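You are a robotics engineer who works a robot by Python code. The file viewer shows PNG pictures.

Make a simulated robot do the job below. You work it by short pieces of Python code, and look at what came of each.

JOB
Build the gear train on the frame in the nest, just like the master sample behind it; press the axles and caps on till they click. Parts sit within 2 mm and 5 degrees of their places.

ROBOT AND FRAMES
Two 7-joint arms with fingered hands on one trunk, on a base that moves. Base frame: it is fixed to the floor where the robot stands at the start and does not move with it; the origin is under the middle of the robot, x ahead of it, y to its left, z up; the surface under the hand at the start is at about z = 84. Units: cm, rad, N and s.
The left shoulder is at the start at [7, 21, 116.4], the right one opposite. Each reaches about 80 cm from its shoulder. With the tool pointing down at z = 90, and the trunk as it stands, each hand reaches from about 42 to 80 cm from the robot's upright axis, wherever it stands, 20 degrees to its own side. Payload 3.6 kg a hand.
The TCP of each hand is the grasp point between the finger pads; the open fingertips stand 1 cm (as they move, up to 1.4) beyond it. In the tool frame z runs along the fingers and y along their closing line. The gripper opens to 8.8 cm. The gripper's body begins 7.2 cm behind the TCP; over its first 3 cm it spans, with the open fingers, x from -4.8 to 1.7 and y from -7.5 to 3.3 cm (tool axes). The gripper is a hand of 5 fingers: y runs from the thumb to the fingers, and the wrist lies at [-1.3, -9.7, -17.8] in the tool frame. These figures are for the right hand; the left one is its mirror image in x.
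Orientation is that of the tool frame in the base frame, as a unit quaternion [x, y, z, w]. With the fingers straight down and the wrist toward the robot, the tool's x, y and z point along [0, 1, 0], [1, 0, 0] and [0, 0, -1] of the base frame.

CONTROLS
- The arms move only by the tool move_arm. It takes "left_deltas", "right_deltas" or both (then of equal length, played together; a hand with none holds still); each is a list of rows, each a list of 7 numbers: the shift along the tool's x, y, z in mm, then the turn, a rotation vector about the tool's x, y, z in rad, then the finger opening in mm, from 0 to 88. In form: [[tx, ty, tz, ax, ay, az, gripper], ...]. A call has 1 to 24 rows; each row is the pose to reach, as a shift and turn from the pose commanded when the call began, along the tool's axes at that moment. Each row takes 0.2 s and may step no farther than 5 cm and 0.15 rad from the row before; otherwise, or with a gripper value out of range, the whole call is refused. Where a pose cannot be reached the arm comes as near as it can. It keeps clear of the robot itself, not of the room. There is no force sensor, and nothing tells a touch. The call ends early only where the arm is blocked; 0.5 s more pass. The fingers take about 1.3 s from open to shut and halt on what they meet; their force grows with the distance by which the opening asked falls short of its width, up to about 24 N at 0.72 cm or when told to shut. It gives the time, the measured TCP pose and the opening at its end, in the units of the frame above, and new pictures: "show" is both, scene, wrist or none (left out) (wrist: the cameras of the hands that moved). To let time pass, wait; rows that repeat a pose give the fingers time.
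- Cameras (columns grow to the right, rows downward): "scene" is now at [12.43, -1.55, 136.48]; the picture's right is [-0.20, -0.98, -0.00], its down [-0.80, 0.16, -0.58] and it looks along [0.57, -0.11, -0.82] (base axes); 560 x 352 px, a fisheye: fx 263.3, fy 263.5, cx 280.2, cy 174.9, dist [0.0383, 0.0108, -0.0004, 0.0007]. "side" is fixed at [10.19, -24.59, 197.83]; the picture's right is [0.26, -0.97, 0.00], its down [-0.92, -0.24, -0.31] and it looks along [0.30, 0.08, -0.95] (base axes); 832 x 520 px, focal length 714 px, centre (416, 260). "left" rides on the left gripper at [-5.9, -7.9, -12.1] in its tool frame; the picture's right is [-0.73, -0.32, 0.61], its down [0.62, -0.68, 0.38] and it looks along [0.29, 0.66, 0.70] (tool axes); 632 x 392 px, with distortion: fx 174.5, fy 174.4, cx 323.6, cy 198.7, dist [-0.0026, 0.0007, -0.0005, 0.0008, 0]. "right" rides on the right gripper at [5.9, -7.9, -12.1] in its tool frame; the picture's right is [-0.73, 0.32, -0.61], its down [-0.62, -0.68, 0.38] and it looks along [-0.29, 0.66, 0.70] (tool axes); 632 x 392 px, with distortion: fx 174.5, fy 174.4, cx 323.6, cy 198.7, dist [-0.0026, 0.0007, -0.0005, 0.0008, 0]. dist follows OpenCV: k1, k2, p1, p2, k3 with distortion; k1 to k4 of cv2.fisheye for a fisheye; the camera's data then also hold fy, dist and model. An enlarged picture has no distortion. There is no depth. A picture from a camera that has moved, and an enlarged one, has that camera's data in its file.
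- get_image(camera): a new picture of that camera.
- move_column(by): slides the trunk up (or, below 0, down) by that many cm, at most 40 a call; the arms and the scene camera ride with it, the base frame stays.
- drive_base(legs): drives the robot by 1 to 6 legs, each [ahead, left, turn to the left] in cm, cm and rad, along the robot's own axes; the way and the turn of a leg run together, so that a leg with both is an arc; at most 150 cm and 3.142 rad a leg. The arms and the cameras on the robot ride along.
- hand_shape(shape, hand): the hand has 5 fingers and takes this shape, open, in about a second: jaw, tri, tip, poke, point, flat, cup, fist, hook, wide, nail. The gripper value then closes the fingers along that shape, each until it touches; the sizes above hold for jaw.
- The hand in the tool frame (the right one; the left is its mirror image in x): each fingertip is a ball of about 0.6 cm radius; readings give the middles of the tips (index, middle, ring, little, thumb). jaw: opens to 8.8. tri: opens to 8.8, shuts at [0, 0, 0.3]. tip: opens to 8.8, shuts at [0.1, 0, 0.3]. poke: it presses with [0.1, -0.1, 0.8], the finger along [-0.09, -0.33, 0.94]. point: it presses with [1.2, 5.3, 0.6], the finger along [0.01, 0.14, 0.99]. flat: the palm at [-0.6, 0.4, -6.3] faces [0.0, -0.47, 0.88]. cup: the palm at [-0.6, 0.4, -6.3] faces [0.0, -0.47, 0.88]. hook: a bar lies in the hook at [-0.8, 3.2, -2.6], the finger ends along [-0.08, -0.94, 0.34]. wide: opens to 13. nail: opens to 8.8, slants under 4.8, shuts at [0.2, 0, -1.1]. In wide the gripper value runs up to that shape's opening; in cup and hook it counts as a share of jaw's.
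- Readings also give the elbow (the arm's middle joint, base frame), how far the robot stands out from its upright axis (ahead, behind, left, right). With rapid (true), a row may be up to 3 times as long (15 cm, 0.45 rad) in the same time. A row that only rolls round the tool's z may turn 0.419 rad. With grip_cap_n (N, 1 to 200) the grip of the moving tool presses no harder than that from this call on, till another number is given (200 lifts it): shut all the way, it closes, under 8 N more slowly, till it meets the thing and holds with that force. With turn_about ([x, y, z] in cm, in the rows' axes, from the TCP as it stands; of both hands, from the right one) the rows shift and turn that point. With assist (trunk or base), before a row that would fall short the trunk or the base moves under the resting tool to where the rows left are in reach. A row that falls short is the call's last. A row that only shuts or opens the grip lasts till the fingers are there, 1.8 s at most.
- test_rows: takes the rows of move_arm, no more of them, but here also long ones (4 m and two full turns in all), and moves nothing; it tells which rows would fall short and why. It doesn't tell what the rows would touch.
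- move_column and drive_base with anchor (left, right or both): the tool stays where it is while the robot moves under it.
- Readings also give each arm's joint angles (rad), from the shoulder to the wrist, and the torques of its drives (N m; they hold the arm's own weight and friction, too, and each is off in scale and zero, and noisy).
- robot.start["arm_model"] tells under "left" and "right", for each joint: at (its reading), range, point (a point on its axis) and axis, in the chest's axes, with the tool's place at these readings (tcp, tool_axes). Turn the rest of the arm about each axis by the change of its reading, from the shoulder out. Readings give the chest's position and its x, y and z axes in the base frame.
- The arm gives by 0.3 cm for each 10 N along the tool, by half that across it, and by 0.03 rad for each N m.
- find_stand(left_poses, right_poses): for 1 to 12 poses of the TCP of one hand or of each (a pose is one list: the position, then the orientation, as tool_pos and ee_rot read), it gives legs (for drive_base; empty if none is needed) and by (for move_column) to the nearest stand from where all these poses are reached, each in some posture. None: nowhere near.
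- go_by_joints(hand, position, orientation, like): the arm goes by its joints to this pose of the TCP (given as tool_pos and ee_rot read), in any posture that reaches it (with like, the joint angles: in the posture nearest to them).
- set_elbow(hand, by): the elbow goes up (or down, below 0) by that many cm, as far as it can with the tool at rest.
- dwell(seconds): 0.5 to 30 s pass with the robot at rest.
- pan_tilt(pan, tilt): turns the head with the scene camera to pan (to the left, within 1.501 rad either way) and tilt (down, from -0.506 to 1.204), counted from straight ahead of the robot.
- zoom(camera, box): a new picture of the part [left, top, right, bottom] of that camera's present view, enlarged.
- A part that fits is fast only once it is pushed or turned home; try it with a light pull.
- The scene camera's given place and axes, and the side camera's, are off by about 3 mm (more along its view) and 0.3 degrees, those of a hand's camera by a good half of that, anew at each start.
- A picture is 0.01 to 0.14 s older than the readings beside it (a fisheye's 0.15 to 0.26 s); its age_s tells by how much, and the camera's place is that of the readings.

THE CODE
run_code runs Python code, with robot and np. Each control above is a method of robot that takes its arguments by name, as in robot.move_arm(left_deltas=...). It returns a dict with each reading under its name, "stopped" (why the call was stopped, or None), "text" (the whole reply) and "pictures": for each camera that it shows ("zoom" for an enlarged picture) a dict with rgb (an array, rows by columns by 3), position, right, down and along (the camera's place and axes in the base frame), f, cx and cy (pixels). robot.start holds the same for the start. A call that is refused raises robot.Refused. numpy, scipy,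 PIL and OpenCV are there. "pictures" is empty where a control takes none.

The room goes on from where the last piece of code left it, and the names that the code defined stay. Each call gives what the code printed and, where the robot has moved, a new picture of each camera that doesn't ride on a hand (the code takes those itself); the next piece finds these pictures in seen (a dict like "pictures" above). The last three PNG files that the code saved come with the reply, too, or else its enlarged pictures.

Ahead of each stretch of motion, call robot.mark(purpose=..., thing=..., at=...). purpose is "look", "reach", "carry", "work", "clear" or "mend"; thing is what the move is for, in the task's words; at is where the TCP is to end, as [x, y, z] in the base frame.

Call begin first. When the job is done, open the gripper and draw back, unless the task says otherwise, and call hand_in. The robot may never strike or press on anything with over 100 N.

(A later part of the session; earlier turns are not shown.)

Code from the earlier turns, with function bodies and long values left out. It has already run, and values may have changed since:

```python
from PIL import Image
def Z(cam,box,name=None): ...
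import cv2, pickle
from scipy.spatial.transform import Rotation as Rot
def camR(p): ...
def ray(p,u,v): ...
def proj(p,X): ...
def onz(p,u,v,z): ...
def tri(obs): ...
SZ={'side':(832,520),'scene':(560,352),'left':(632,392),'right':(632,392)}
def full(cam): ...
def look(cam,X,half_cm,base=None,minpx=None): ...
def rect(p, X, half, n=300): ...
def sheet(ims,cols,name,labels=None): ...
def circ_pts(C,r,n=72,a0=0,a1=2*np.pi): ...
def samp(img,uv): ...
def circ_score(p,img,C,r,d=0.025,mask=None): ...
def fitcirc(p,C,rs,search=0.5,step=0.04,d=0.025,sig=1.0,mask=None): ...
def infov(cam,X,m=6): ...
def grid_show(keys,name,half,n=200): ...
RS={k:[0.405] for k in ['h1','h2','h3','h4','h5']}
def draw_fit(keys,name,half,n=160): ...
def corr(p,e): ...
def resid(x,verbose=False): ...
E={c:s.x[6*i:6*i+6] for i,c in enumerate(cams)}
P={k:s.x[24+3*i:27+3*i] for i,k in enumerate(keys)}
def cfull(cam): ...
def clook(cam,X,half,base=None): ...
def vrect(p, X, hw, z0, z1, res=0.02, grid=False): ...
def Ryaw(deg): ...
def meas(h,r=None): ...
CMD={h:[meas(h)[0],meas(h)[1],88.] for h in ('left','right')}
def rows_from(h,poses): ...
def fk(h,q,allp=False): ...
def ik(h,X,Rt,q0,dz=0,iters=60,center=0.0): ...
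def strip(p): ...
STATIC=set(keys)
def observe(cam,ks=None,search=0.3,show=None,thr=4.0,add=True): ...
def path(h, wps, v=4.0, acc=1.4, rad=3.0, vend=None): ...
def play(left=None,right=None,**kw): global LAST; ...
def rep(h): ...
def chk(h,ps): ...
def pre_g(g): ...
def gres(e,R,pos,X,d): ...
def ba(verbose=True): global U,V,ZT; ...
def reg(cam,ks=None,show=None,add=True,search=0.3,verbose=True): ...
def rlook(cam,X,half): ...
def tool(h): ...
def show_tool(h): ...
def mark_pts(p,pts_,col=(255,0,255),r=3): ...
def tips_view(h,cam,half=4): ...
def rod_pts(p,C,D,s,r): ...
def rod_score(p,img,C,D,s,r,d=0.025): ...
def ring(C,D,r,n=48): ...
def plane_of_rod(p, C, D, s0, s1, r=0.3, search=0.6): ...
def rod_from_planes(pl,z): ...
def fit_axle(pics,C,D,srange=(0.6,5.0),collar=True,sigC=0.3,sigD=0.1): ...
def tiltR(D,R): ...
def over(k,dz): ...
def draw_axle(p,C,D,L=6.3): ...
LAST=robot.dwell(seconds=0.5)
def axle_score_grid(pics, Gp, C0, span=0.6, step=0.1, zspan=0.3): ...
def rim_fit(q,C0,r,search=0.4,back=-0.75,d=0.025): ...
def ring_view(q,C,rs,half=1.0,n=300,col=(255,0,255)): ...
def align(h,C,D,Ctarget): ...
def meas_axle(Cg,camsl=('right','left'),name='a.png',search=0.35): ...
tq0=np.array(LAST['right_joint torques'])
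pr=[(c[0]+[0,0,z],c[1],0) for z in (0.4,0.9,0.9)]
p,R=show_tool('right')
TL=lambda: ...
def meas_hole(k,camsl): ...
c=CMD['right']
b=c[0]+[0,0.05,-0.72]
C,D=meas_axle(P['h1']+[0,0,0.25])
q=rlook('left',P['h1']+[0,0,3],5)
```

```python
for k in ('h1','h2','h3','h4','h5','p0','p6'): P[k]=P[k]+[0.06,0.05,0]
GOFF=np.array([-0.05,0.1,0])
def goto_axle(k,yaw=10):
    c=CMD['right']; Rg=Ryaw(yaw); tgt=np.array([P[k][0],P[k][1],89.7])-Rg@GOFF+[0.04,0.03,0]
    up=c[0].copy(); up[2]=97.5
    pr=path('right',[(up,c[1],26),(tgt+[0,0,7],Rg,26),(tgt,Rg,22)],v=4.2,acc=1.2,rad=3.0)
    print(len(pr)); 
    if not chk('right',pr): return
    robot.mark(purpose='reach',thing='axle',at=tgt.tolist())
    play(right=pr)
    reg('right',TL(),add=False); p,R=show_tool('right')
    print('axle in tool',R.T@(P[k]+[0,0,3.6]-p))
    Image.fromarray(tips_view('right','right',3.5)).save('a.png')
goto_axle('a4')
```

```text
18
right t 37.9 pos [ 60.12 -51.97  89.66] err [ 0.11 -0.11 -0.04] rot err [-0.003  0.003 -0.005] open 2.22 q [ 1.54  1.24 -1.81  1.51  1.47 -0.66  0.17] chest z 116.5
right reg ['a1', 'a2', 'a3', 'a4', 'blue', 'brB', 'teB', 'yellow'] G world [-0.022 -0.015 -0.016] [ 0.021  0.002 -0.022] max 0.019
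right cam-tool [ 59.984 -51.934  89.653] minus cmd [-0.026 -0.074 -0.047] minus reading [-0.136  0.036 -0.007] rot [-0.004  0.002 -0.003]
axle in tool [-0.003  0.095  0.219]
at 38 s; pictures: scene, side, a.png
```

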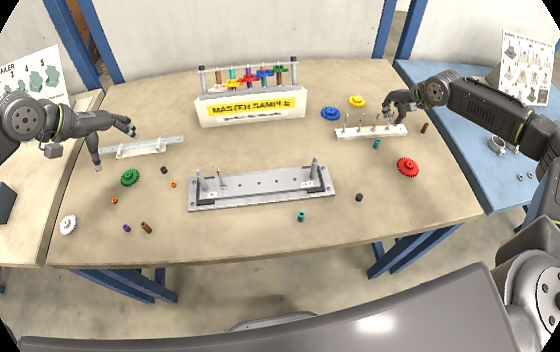

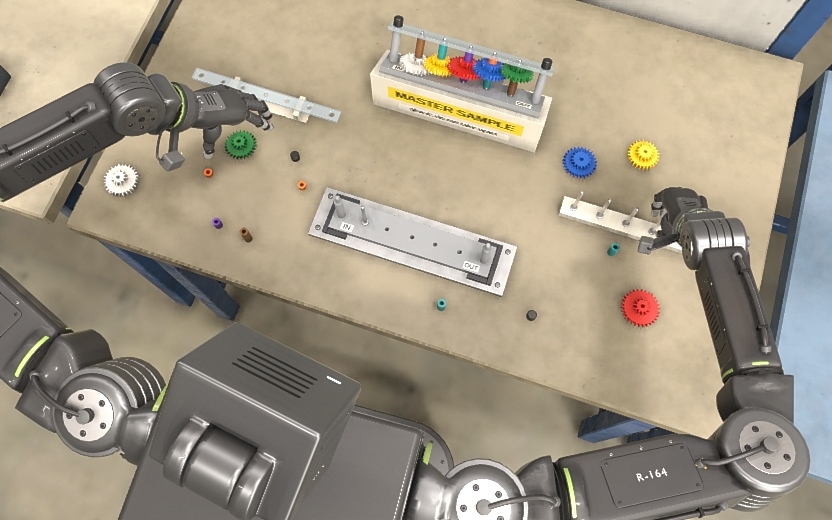

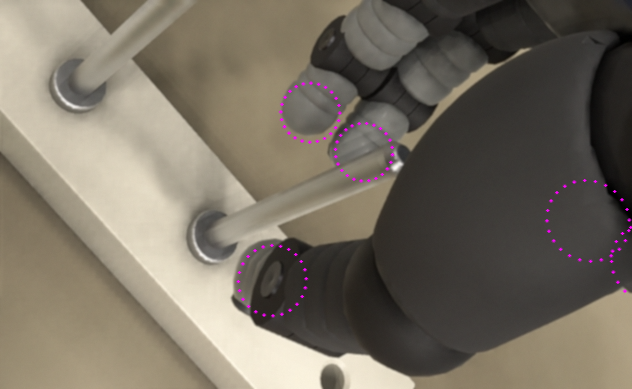

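```python
reg('scene',TL(),add=False,verbose=False); reg('left',TL(),add=False,verbose=False)
sd=corr(full('side'),E['side'])
BO={}
ims=[]
for k,(u,v) in dict(b1=(330.5,196),b2=(317.7,227.5),b3=(507.8,251.8),b4=(497.4,284.8)).items():
    X=onz(sd,u,v,85.45); BO[k]=X
    for cc in ('side','scene','left'):
        ims.append(ring_view(rlook(cc,X,2),X,[0.5],1.2,240))
sheet(ims,6,'a.png')
for k in ('h2','h3','h4','h5'): meas_hole(k,('side','left','scene'))
```

```text
h2 side [-0.01 -0.    0.  ] 6.5
   h2 left [-0.01  0.02  0.  ] 8.1
   h2 scene [0. 0. 0.] 6.5
h2 [ 0.002  0.003 -0.016] [0.002 0.006 0.008]
   h3 side [-0.01  0.    0.  ] 6.5
   h3 left [-0.01  0.02  0.  ] 8.0
   h3 scene [ 0.   -0.01  0.  ] 6.3
h3 [-0.001 -0.001 -0.015] [0.003 0.01  0.012]
   h4 side [-0.  0.  0.] 6.6
   h4 left [-0.01  0.02  0.  ] 8.2
   h4 scene [0. 0. 0.] 6.5
h4 [-0.002  0.003 -0.004] [0.002 0.009 0.008]
   h5 side [-0.  0.  0.] 6.8
   h5 left [-0.02  0.02  0.  ] 7.8
   h5 scene [-0.   -0.01  0.  ] 6.6
h5 [-0.004 -0.002 -0.006] [0.006 0.011 0.008]
at 38 s; pictures: a.png
```

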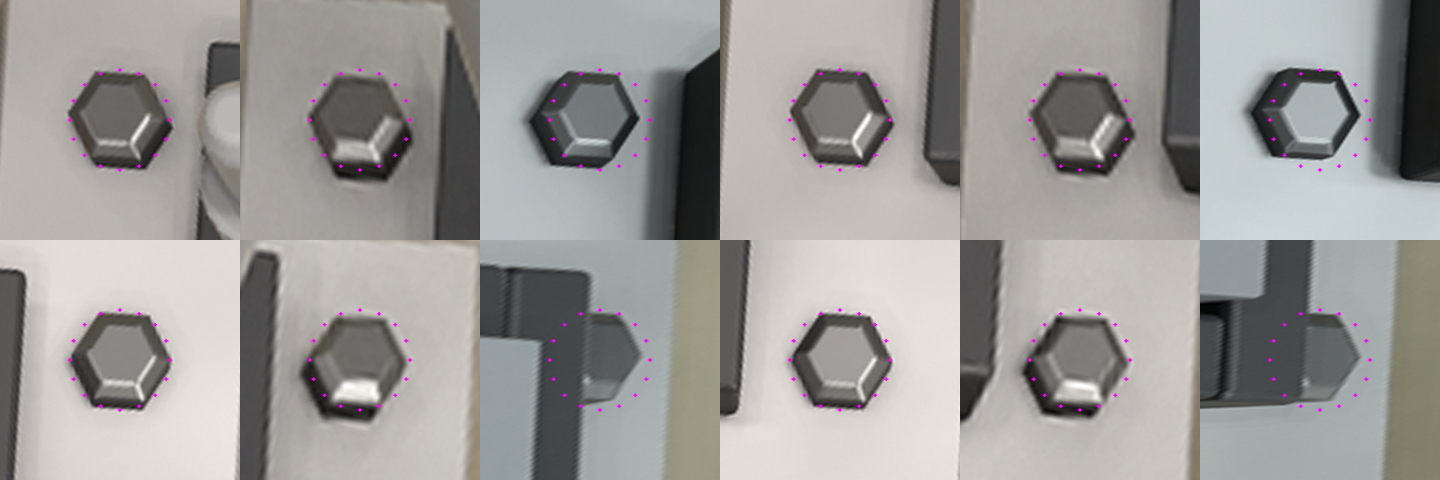

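```python
def blob_fit(q,X):
    n=160; half=1.0; im=rect(q,X,half,n).astype(float).mean(2)
    yy,xx=np.mgrid[:n,:n]; rr=np.hypot(yy-n/2+.5,xx-n/2+.5)*2*half/n
    bg=np.percentile(im[(rr>0.75)&(rr<0.95)],60); m=(im<bg*0.72).astype(np.uint8)
    nl,lab,st,cen=cv2.connectedComponentsWithStats(m)
    best=None
    for i in range(1,nl):
        if st[i,4]>300 and np.hypot(*(cen[i]-n/2))<0.45*n/2/half and (best is None or st[i,4]>st[best,4]): best=i
    if best is None: return X,0
    x,y,w,h,_=st[best]
    if x==0 or y==0 or x+w==n or y+h==n: return X,0
    hull=cv2.convexHull(np.argwhere(lab==best)[:,::-1].astype(np.float32)); M=cv2.moments(hull); A=M['m00']*(2*half/n)**2
    if not 0.6<A<1.15: return X,0
    return X+np.array([-(M['m01']/M['m00']+.5-n/2),-(M['m10']/M['m00']+.5-n/2),0])*2*half/n,7.0
for k,X in BO.items():
    X=X-[0,0,0.1]; obs=[]
    for cc in ('side','scene','left'):
        q=rlook(cc,X,2); Cc,sc=blob_fit(q,X)
        if sc: obs.append((q,*proj(q,Cc)))
    Y,res=tri(obs); print(k,Y,res); BO[k]=(Y,obs)
zb=np.mean([BO[k][0][2] for k in ('b1','b2')])
for k,(Y,obs) in BO.items():
    P[k]=np.mean([onz(q,u,v,zb) for q,u,v in obs],0); RS[k]=[0.5]; STATIC.add(k)
_fitcirc=fitcirc
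def observe(cam,ks=None,search=0.3,show=None,thr=4.0,add=False):
    b=full(cam); cb=corr(b,E[cam]); W,H=SZ[cam]; g=dict(cam=cam,obs={}); out={}
    for k in (ks or sorted(STATIC)):
        X=P[k]; c=camR(cb)@(X-cb['position'])
        if c[2]<=1: continue
        u,v=proj(cb,X)
        if not(8<u<W-8 and 8<v<H-8): continue
        dist=np.linalg.norm(c)
        if cam in('left','right') and dist>55: continue
        raw=look(cam,X,max(2.0,dist/30),cb); p=corr(raw,E[cam])
        C,sc=blob_fit(p,X) if k in BO else fitcirc(p,X,RS[k],search=search,step=0.04,d=0.03)
        ok=sc>thr and np.linalg.norm(C-X)<search*1.3
        out[k]=(C-X,sc,ok)
        if ok: g['obs'][k]=(strip(raw),proj(p,C))
    return out,g
def pre_g(g):
    ks=list(g['obs']); p0=g['obs'][ks[0]][0]
    xy=np.array([[(g['obs'][k][1][0]-g['obs'][k][0]['cx'])/g['obs'][k][0]['f'],(g['obs'][k][1][1]-g['obs'][k][0]['cy'])/g['obs'][k][0]['f'],1] for k in ks])
    return camR(p0),p0['position'],ks,xy/np.linalg.norm(xy,axis=1)[:,None],np.array([0.035 if (k.startswith('cap') or k[0]=='a') else 0.022 if k in BO else 0.012 for k in ks])
def rg(*cs,v=False):
    for cc in cs: reg(cc,TL(),add=False,verbose=v)
def take_axle(k,hk,yaw=28):
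    p,R=tool('right'); loc=R.T@(P[k]+[0,0,3.6]-p); d=R@(loc-GOFF); d[2]=0
    if np.linalg.norm(d)<0.06: d*=0
    c=CMD['right']; STATIC.discard(k)
    play(right=([(c[0]+d,c[1],16)] if d.any() else [])+[(c[0]+d,c[1],0)],grip_cap_n=6)
    print(LAST['right_fingertips'])
    ft=np.array(LAST['right_fingertips'])
    if ft[4,1]>0.1: print('fingers crossed'); return
    c=CMD['right']; Rp=Ryaw(yaw); zc=p[2]-P[k][2]+0.05
    hov=P[hk]+[0,0,1.05+0.9]-Rp@np.array([0.0,0.05,zc])+[-0.03,0.03,0]
    a=c[0]+[0,0,3.0]; b=np.array([c[0][0]-4,c[0][1]+1,99.0]); e=hov+[2.2,-1.0,6.5]
    pr=path('right',[(a,c[1],0),(b,Ryaw(12),0),(hov+[0,0,6.8],Rp,0),(hov,Rp,0)],v=4.0,acc=1.0,rad=3.5)
    print(len(pr))
    if not chk('right',pr): return
    robot.mark(purpose='carry',thing='axle',at=hov.tolist())
    play(right=pr+pr[-1:])
    print(LAST['right_fingertips'])
    rg('right','left',v=True); p,R=show_tool('right')
    C,D=meas_axle(p+R@[0,0.05,zc],search=0.5); print('pin end off',C-1.05*D-P[hk],'in tool',R.T@(C-p))
    return C,D
C,D=take_axle('a4','h2')
```

```text
b1 [52.445  1.88  85.186] [0.004 0.002 0.003]
b2 [46.453  2.266 85.18 ] [0.003 0.005 0.005]
b3 [ 50.454 -29.463  85.215] [0.003 0.003]
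b4 [ 44.468 -29.084  85.209] [0.004 0.004]
right t 39.4 pos [ 60.13 -51.96  89.65] err [ 0.12 -0.1  -0.05] rot err [-0.003  0.003 -0.005] open 0.12 q [ 1.54  1.24 -1.81  1.51  1.47 -0.66  0.17] chest z 116.5
[[0.71, 0.36, 0.23], [-0.78, 0.32, 0.14], [-2.07, -0.68, -4.88], [-3.0, -0.72, -5.35], [0.04, -0.28, 0.1]]
19
right t 44.4 pos [48.7  -9.27 92.21] err [ 0.001 -0.102  0.064] rot err [ 0.002  0.003 -0.002] open 0.0 q [ 1.6   0.49 -1.81  2.09  0.84 -1.13  1.32] chest z 116.19
[[0.72, 0.22, 0.28], [-0.72, 0.07, 0.29], [-2.13, -0.47, -5.25], [-3.08, -0.5, -5.72], [0.08, -0.14, 0.05]]
right reg ['a1', 'b2', 'brA', 'capA', 'green', 'orA', 'orB', 'puA'] G world [ 0.1    0.009 -0.03 ] [-0.049  0.041 -0.101] max 0.009
left reg ['b1', 'b2', 'brA', 'capA', 'orA', 'orB', 'puA', 'teA'] G world [-0.049  0.059  0.022] [0.006 0.02  0.045] max 0.029
right cam-tool [48.721 -9.26  92.202] minus cmd [ 0.022 -0.092  0.056] minus reading [ 0.021  0.01  -0.008] rot [ 0.001  0.003 -0.003]
collar [49.063 -9.034 87.833] res [0.297 0.297] D [0.15  0.211 0.966] [np.float64(-0.195), np.float64(-0.25)]
pin end off [ 0.133 -0.081  0.493] in tool [0.031 0.418 4.368]
at 44 s; pictures: scene, side, a.png
```

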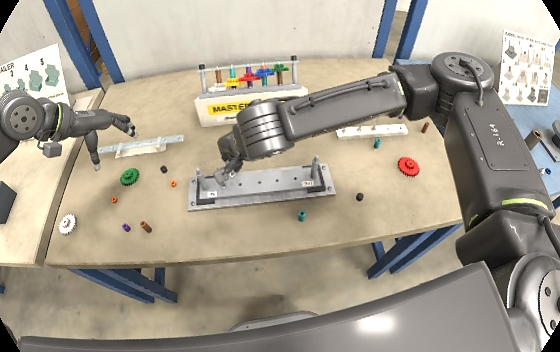

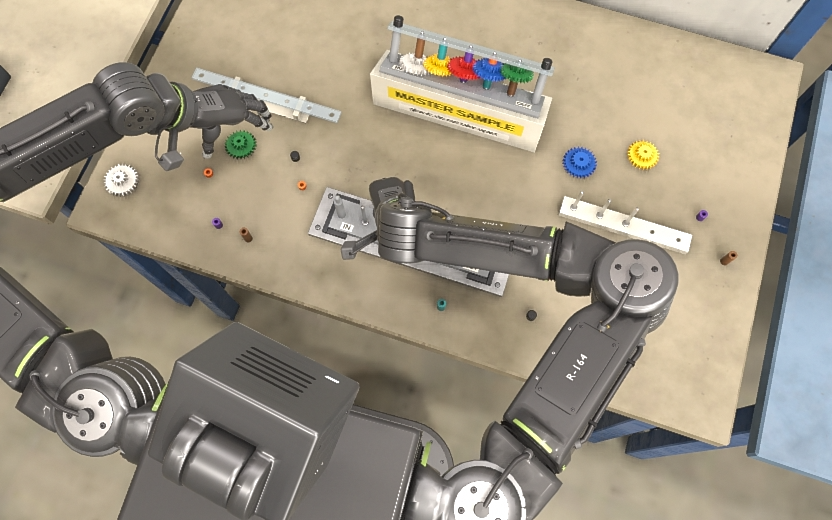

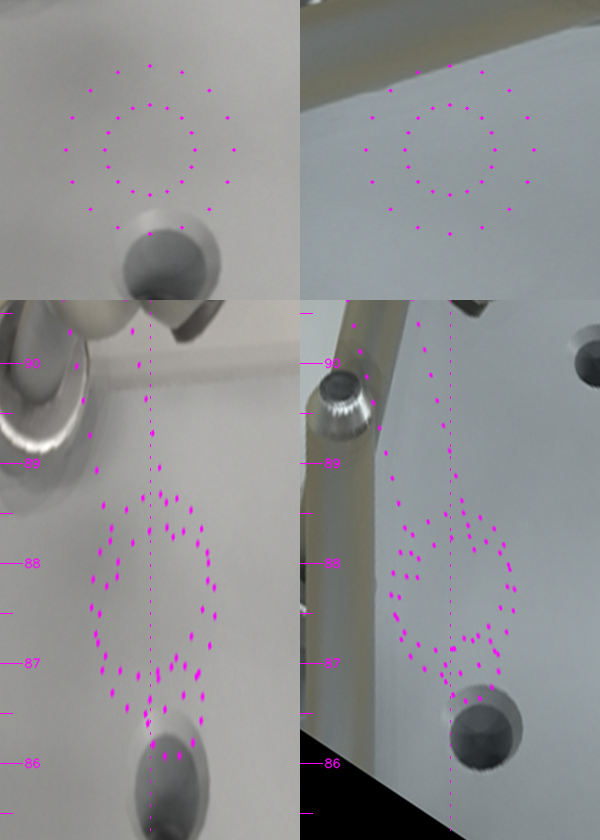

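```python
p,R=tool('right'); rg('scene')
ps_={cc:rlook(cc,p+[0.3,0.3,-1.5],4.5) for cc in ('right','left','scene')}
for cc,n in zip(ps_,'abc'): Image.fromarray(ps_[cc]['rgb']).save(n+'.png')
```

```text
at 44 s; pictures: a.png, b.png, c.png
```

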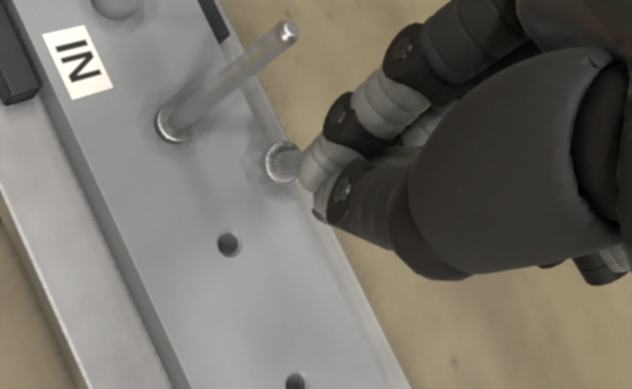

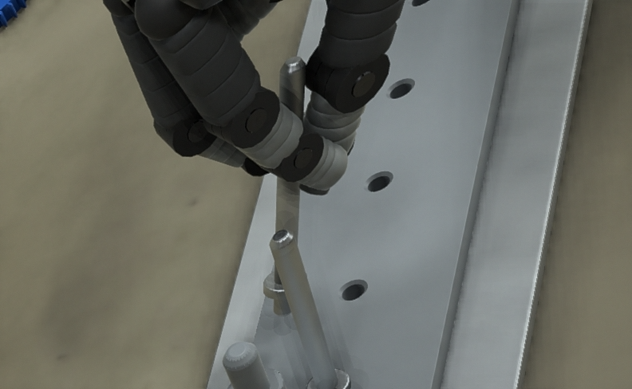

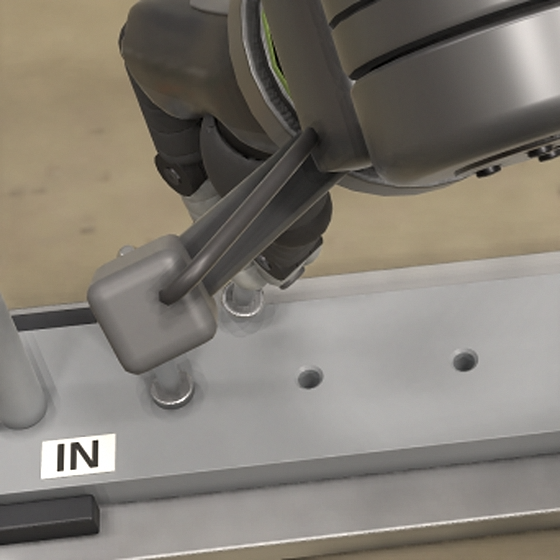

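```python
C,res=tri([(ps_['right'],285,161),(ps_['left'],285,283),(ps_['scene'],243,297)]); print(C,res,R.T@(C-p))
d=ray(ps_['left'],294,62); o=ps_['left']['position']; b=(C-o)@d; disc=b*b-((C-o)@(C-o)-6.3**2)
for s_ in (-1,1):
    T=o+d*(b+s_*np.sqrt(disc)); print(T,R.T@(T-p))
T=o+d*(b-np.sqrt(disc)); D=(T-C)/6.3; print(D,np.degrees(np.arccos(D[2])),R.T@D)
for cc,n in zip(ps_,'abc'): Image.fromarray(draw_axle(rlook(cc,C+D*2,3.5),C,D)).save(n+'.png')
```

```text
[50.112 -7.837 88.723] [0.062 0.039 0.05 ] [0.603 1.902 3.477]
[48.863 -9.437 94.687] [-0.218  0.039 -2.485]
[ 49.899 -13.304  91.847] [-4.127 -0.843  0.349]
[-0.198 -0.254  0.947] 18.78971965570589 [-0.13  -0.296 -0.946]
at 44 s; pictures: a.png, b.png, c.png
```

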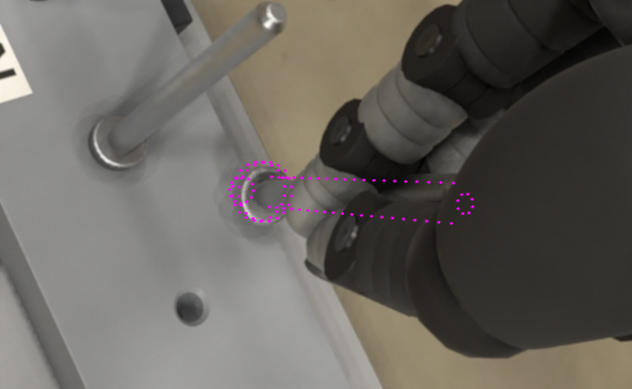

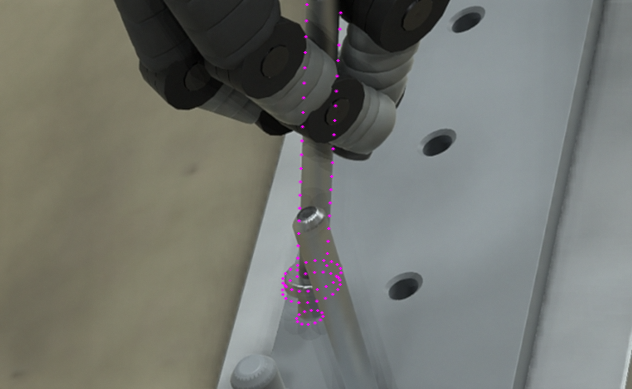

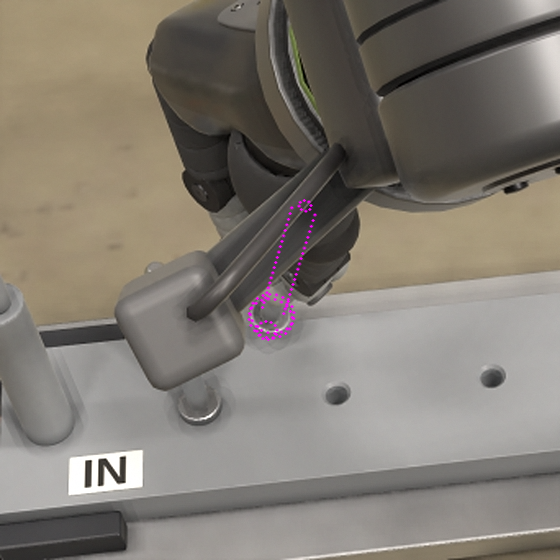

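```python
J={}
for n,(a,b) in dict(dip=((341,119),(305,160)),pip=((402,46),(255,122)),tip_=((341,189),(365,83))).items():
    X,res=tri([(ps_['right'],*a),(ps_['left'],*b)]); J[n]=R.T@(X-p); print(n,J[n],res)
Ctar=P['h2']+[0,0,1.05+0.8]
pc,Rc=align('right',C,D,Ctar)
for n,t in list(J.items())+[('ind',[0.72,0.22,0.28])]:
    X=pc+Rc@t; print(n,X,'to axle1',np.linalg.norm((X-P['h1'])[:2]).round(2))
pr=path('right',[(pc,Rc,0)],v=1.6,acc=0.8); print(len(pr),chk('right',pr))
```

```text
dip [ 1.409  0.749 -0.948] [0.059 0.059]
pip [ 1.704  1.59  -3.055] [0.01 0.01]
tip_ [ 0.973 -1.044 -1.591] [0.005 0.005]
dip [48.261 -7.755 92.544] to axle1 2.49
pip [49.253 -6.602 94.252] to axle1 1.24
tip_ [47.07  -8.743 93.738] to axle1 3.88
ind [47.899 -8.892 91.627] to axle1 3.68
9 True
at 44 s; pictures: scene, side
```

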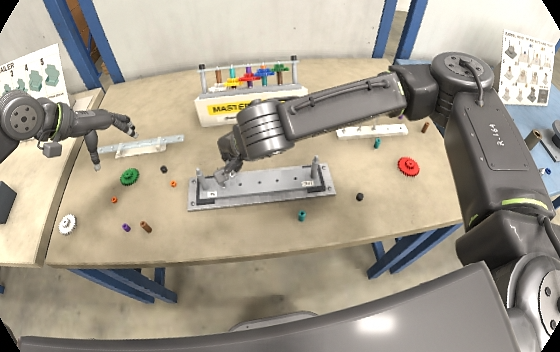

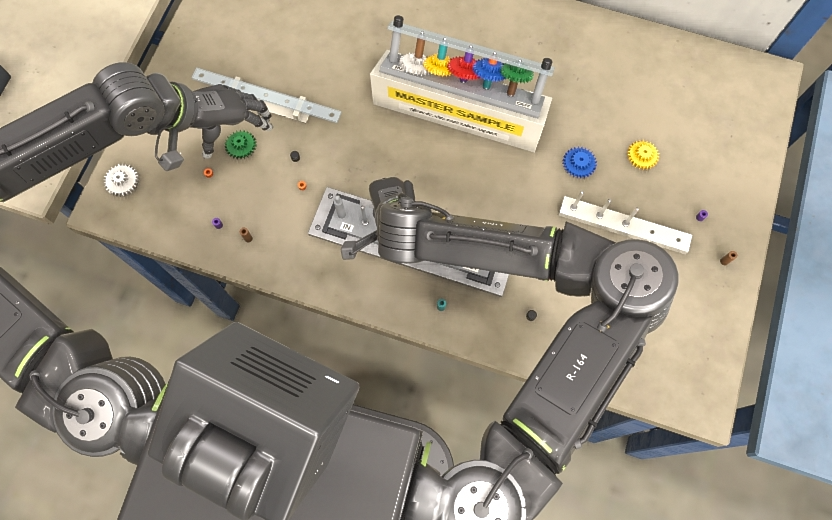

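```python
Rz=Rot.from_euler('z',-6,degrees=True).as_matrix()
pc2=Ctar+Rz@(pc-Ctar); Rc2=Rz@Rc
pr=path('right',[(pc2,Rc2,0)],v=1.6,acc=0.8); print(len(pr),chk('right',pr))
play(right=pr+pr[-1:])
print(LAST['right_fingertips'])
rg('right','left','scene'); p,R=show_tool('right')
C,D=meas_axle(Ctar,search=0.5); print('pin end off',C-1.05*D-P['h2'],'in tool',R.T@(C-p))
Image.fromarray(draw_axle(rlook('left',C+D*2.5,4),C,D)).save('b.png')
Image.fromarray(draw_axle(rlook('scene',C+D*2.5,4),C,D)).save('c.png')
```

```text
9 True
right t 46.6 pos [48.04 -9.36 92.2 ] err [-0.04   0.108  0.149] rot err [-0.001 -0.004  0.005] open 0.0 q [ 1.8   0.27 -1.95  1.87  1.29 -1.2   1.25] chest z 116.27
[[0.72, 0.22, 0.28], [-0.72, 0.07, 0.29], [-2.13, -0.47, -5.25], [-3.08, -0.5, -5.72], [0.08, -0.14, 0.05]]
right cam-tool [48.032 -9.495 92.126] minus cmd [-0.048 -0.027  0.075] minus reading [-0.008 -0.135 -0.074] rot [-0.003 -0.002  0.002]
collar [48.793 -9.082 88.277] res [0.036 0.036] D [-0.064  0.178  0.982] [np.float64(-0.16), np.float64(0.02)]
pin end off [ 0.088 -0.094  0.92 ] in tool [0.597 1.951 3.377]
at 47 s; pictures: scene, side, a.png, b.png, c.png
```

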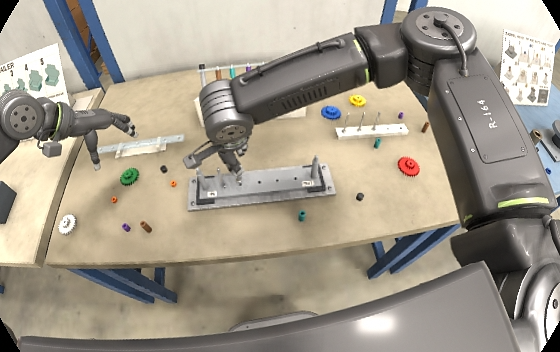

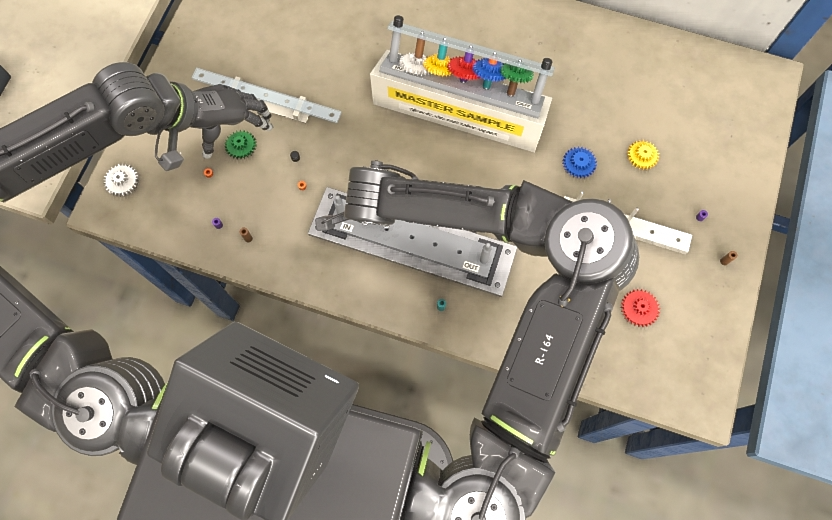

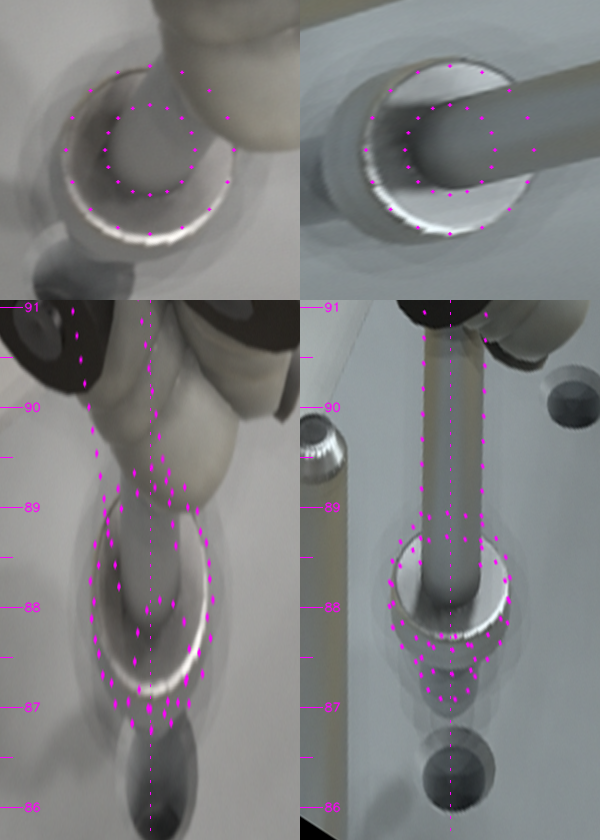

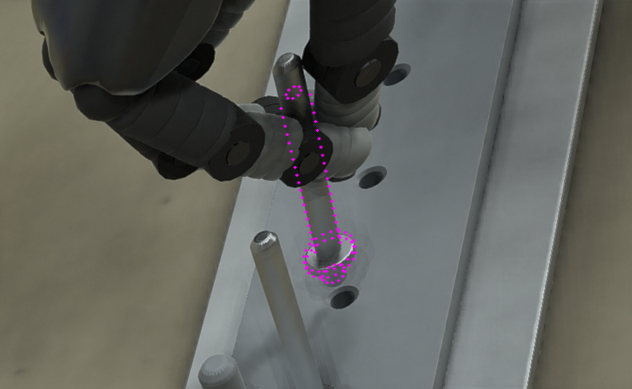

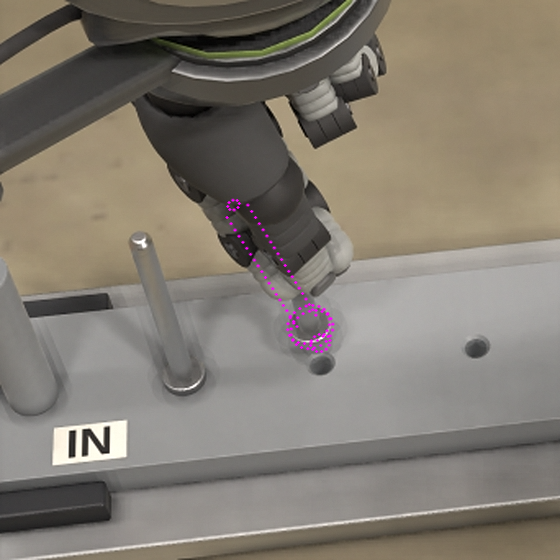

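```python
def D_from_tip(q,u,v,C,L=6.32):
    d=ray(q,u,v); o=q['position']; b=(C-o)@d; disc=b*b-((C-o)@(C-o)-L**2)
    T=o+d*(b-np.sqrt(disc)); return (T-C)/L
q=rlook('left',C+D*2.5,4)
D=D_from_tip(q,287,59,C); print(D, C-P['h2'])
Ctar=P['h2']+[0,0,1.05+0.3]
pc,Rc=align('right',C,D,Ctar)
pr=path('right',[(pc,Rc,0)],v=1.0,acc=0.8); print(len(pr))
play(right=pr+pr[-1:])
rg('right','left'); p,R=show_tool('right')
C,D=meas_axle(Ctar,search=0.3); print('collar off',C-P['h2'],'in tool',R.T@(C-p))
q=rlook('left',C+[0,0,3],4); Image.fromarray(draw_axle(q,C,np.array([0,0,1.]))).save('b.png')
```

```text
[-0.028  0.017  0.999] [0.02  0.093 1.951]
3
right t 47.9 pos [48.13 -9.64 91.41] err [-0.036 -0.013 -0.053] rot err [-0.005 -0.002  0.001] open 0.0 q [ 1.78  0.29 -1.95  1.86  1.31 -1.18  1.23] chest z 116.27
right cam-tool [48.132 -9.693 91.477] minus cmd [-0.034 -0.066  0.014] minus reading [ 0.002 -0.053  0.067] rot [-0.006 -0.001  0.002]
collar [48.812 -9.26  87.581] res [0.033 0.033] D [-0.009  0.051  0.999] [np.float64(-0.04), np.float64(-0.005)]
collar off [ 0.039 -0.086  1.254] in tool [0.557 1.973 3.41 ]
at 48 s; pictures: scene, side, a.png, b.png
```

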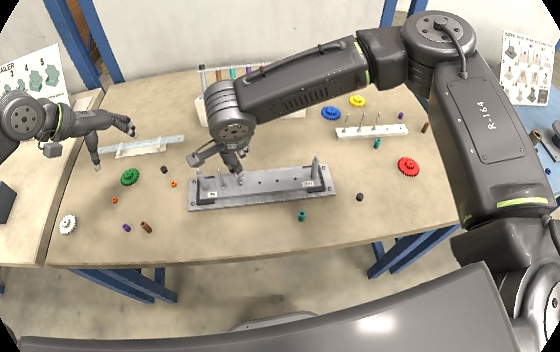

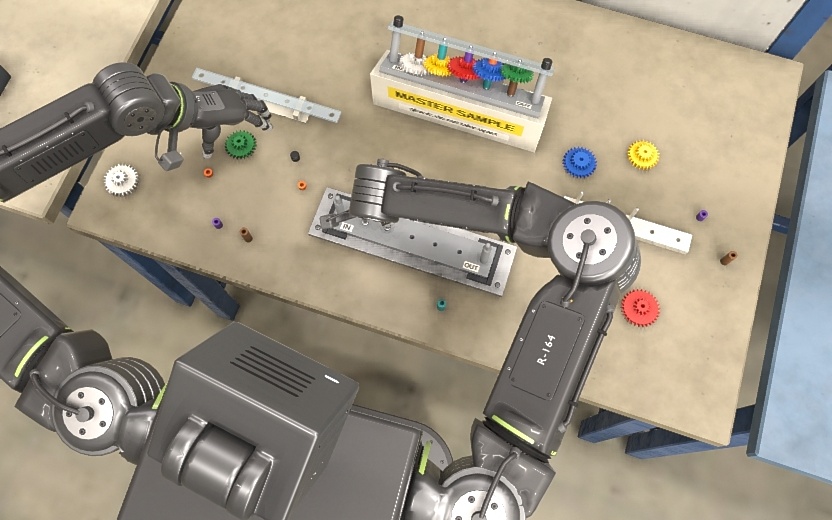

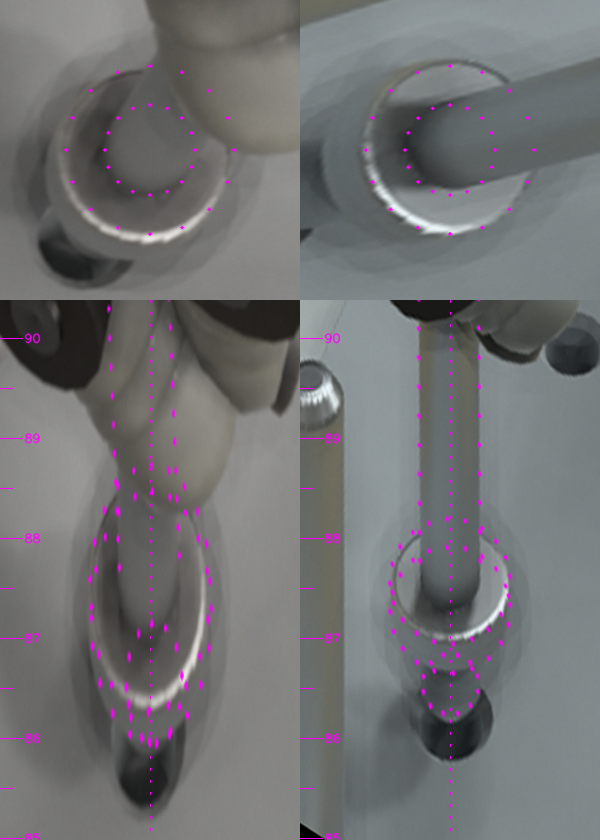

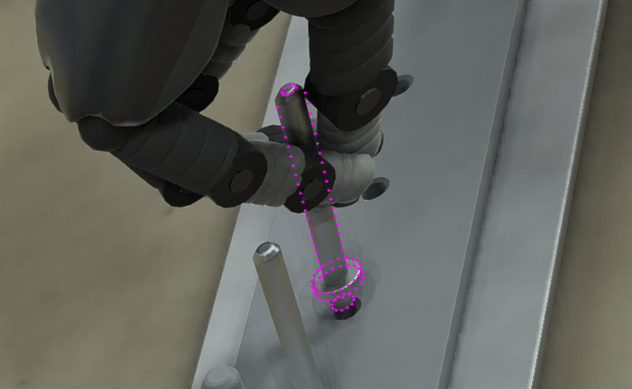

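```python
def press_axle(hk,d,gap,extra=0.45):
    c=CMD['right']; d=np.array([d[0],d[1],0]); tot=gap+extra
    robot.mark(purpose='work',thing='axle',at=(c[0]+d+[0,0,-tot]).tolist())
    zs=np.r_[-0.05,-np.linspace(0,tot,6)[1:],-tot]
    tq0=np.array(LAST['right_joint torques'])
    play(right=[(c[0]+d+[0,0,z],c[1],0) for z in zs])
    print(LAST['right_fingertips'],np.array(LAST['right_joint torques'])-tq0)
    STATIC.discard(hk)
    rg('right','left'); p,R=show_tool('right')
    C,D=meas_axle(P[hk]+[0,0,0.3],search=0.25); print('collar off',C-P[hk],'in tool',R.T@(C-p))
    q=rlook('left',C+[0,0,3],4); Image.fromarray(draw_axle(q,P[hk]+[0,0,0.24],np.array([0,0,1.]))).save('b.png')
    return C,D
C,D=press_axle('h2',[-0.06,0.05],1.02)
```

```text
right t 49.6 pos [48.18 -9.57 89.92] err [ 0.074  0.007 -0.073] rot err [-0.004 -0.     0.001] open 0.0 q [ 1.75  0.28 -1.96  1.85  1.28 -1.17  1.24] chest z 116.27
[[0.72, 0.22, 0.28], [-0.69, -0.03, 0.2], [-2.04, -0.55, -5.2], [-3.08, -0.5, -5.72], [0.0, -0.04, 0.27]] [0.23 0.35 0.01 0.53 0.05 0.   0.  ]
right cam-tool [48.088 -9.647 90.048] minus cmd [-0.017 -0.07   0.056] minus reading [-0.092 -0.077  0.128] rot [-0.006 -0.001  0.003]
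collar [48.774 -9.187 86.68 ] res [0.002 0.002] D [0.011 0.017 1.   ] [np.float64(-0.02), np.float64(-0.015)]
collar off [ 0.002 -0.012  0.354] in tool [0.521 1.824 2.903]
at 50 s; pictures: scene, side, a.png, b.png
```

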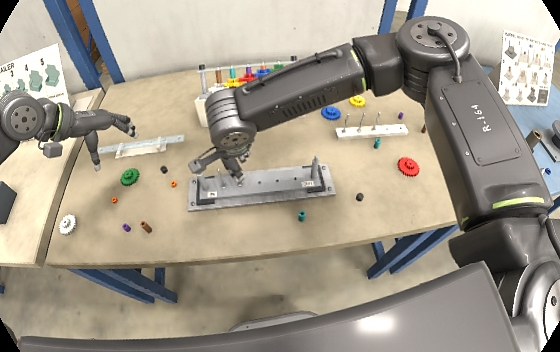

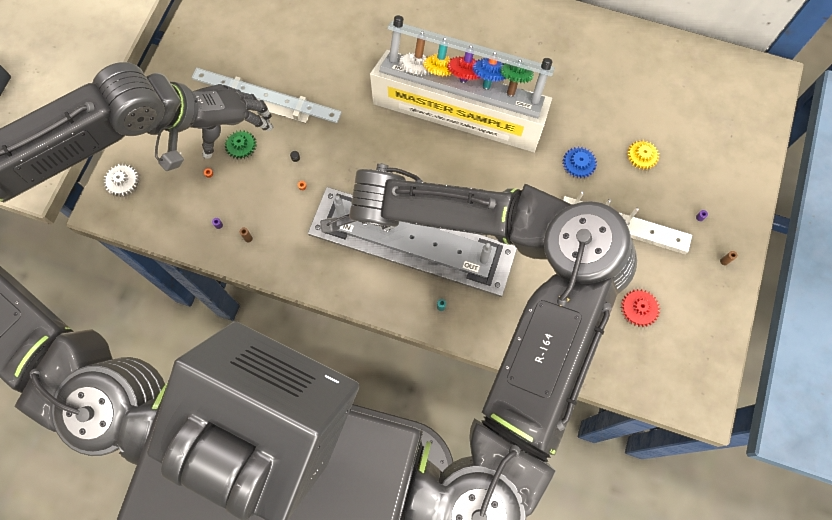

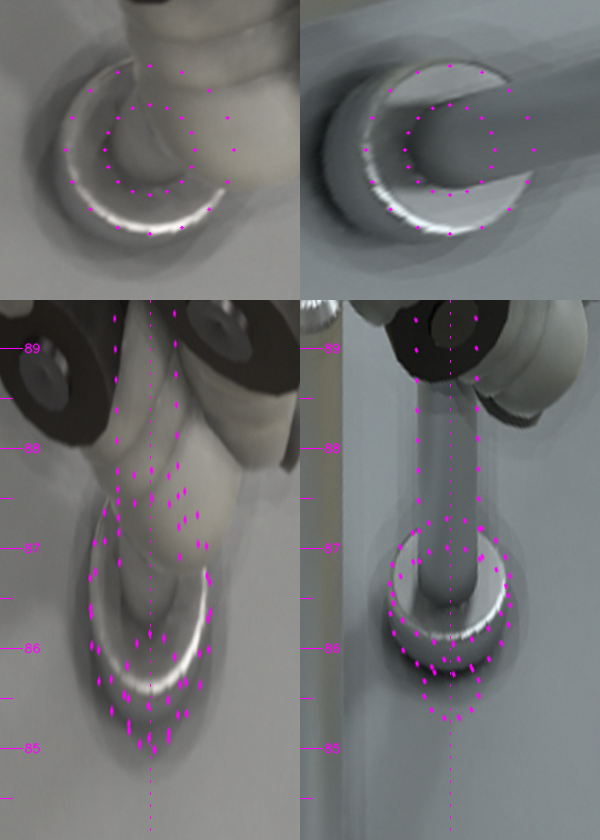

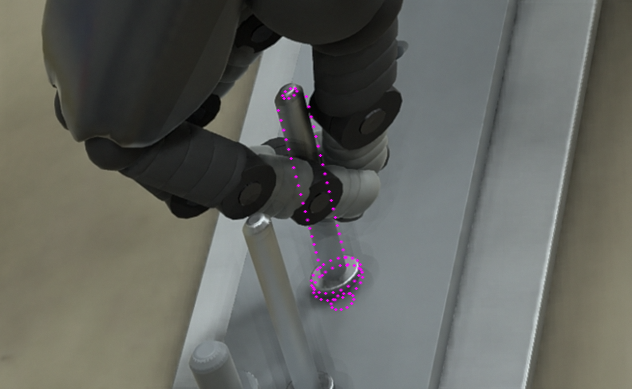

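```python
c=CMD['right']; p,R=tool('right'); off=p-c[0]
top=P['h2']+[0,0,0.354+6.3]
Rq=Ryaw(22); ti=np.array([0.63,2.7,0.25])
hov=top+[0,0,0.6+0.5]-Rq@ti-off
robot.mark(purpose='work',thing='axle',at=hov.tolist())
play(right=[(c[0],c[1],44)])
c=CMD['right']
pr=path('right',[(c[0]+[0,0,4.9],c[1],44),(hov+[0,0,0.5],Rq,44),(hov,Rq,44)],v=2.5,acc=1.0,rad=1.0); print(len(pr),chk('right',pr))
play(right=pr)
rg('right','left'); p,R=show_tool('right'); ft=np.array(LAST['right_fingertips']); print(ft)
print('index minus top',p+R@ft[0]-top)
C,D=meas_axle(P['h2']+[0,0,0.3],search=0.25); print('collar off',C-P['h2'])
sheet([vrect(rlook(cc,top,2.5),top,2,top[2]-2,top[2]+2.5,0.01,True) for cc in ('right','left')],2,'b.png')
```

```text
right t 50.7 pos [48.17 -9.57 89.93] err [ 0.064  0.007 -0.063] rot err [-0.003 -0.003  0.001] open 4.41 q [ 1.75  0.28 -1.96  1.85  1.28 -1.17  1.24] chest z 116.27
9 True
right t 53.0 pos [ 46.64 -10.61  94.35] err [0.117 0.09  0.075] rot err [-0.004  0.001  0.003] open 4.41 q [ 1.83  0.47 -1.98  2.2   0.89 -1.12  1.59] chest z 116.78
right cam-tool [ 46.601 -10.723  94.399] minus cmd [ 0.078 -0.023  0.124] minus reading [-0.039 -0.113  0.049] rot [-0.005  0.001  0.002]
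[[ 0.66  2.81  0.34]
 [-0.66  2.77  0.24]
 [-2.16 -0.63 -4.59]
 [-3.08 -0.71 -5.16]
 [-0.02 -2.91  0.32]]
index minus top [0.184 0.118 1.067]
collar [48.761 -9.19  86.684] res [0.002 0.002] D [0.014 0.004 1.   ] [np.float64(-0.005), np.float64(-0.015)]
collar off [-0.012 -0.016  0.358]
at 53 s; pictures: scene, side, a.png, b.png
```

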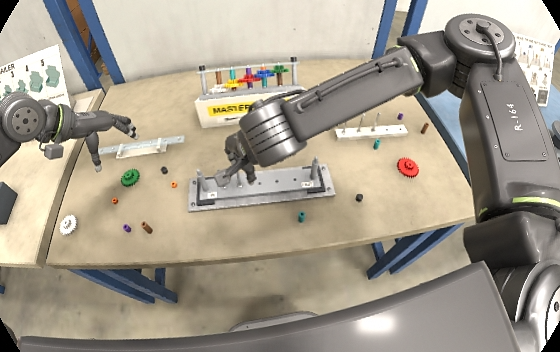

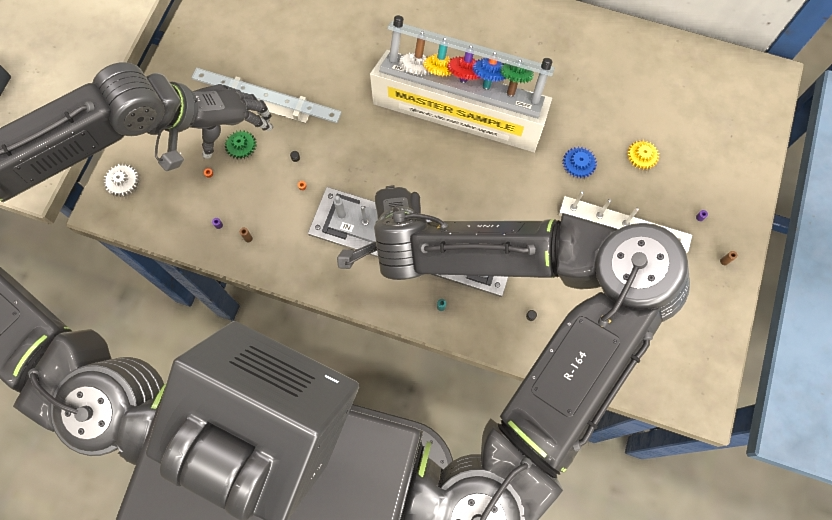

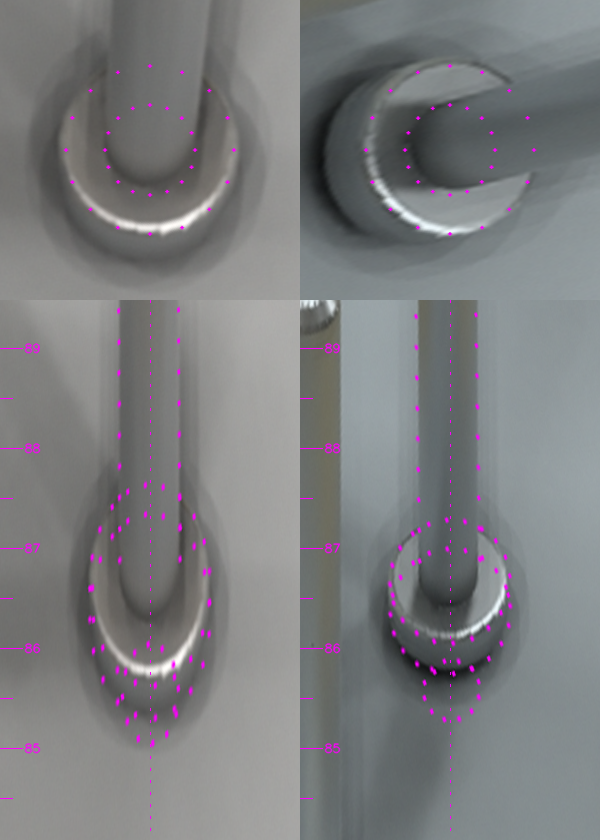

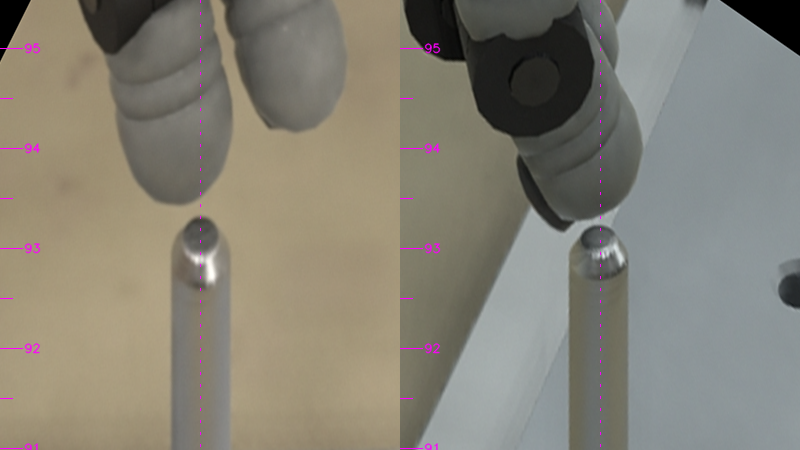

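```python
c=CMD['right']; d=np.array([-0.16,-0.22,0]); tq0=np.array(LAST['right_joint torques'])
play(right=[(c[0]+d+[0,0,z],c[1],44) for z in (-0.1,-0.4,-0.75,-1.05,-1.05)])
print(LAST['right_fingertips'],np.array(LAST['right_joint torques'])-tq0)
rg('right','left'); p,R=show_tool('right')
C,D=meas_axle(P['h2']+[0,0,0.3],search=0.25); print('collar off',C-P['h2'])
sheet([vrect(rlook(cc,top,2.5),top,2,top[2]-2,top[2]+2.5,0.01,True) for cc in ('right','left')],2,'b.png')
```

```text
right t 54.1 pos [ 46.3  -10.96  93.7 ] err [-0.063 -0.04   0.475] rot err [-0.    -0.007  0.   ] open 4.4 q [ 1.81  0.47 -1.99  2.21  0.84 -1.12  1.61] chest z 116.71
[[0.66, 2.81, 0.34], [-0.66, 2.77, 0.24], [-2.16, -0.63, -4.59], [-3.08, -0.71, -5.16], [-0.02, -2.91, 0.32]] [-4.72 -0.05 -4.08  0.86  1.33  0.08 -0.13]
right cam-tool [ 46.318 -10.926  93.758] minus cmd [-0.045 -0.006  0.533] minus reading [0.018 0.034 0.058] rot [-0.001 -0.006  0.001]
collar [48.771 -9.176 86.569] res [0.007 0.007] D [ 0.005 -0.     1.   ] [np.float64(0.0), np.float64(-0.005)]
collar off [-0.002 -0.001  0.242]
at 54 s; pictures: scene, side, a.png, b.png
```

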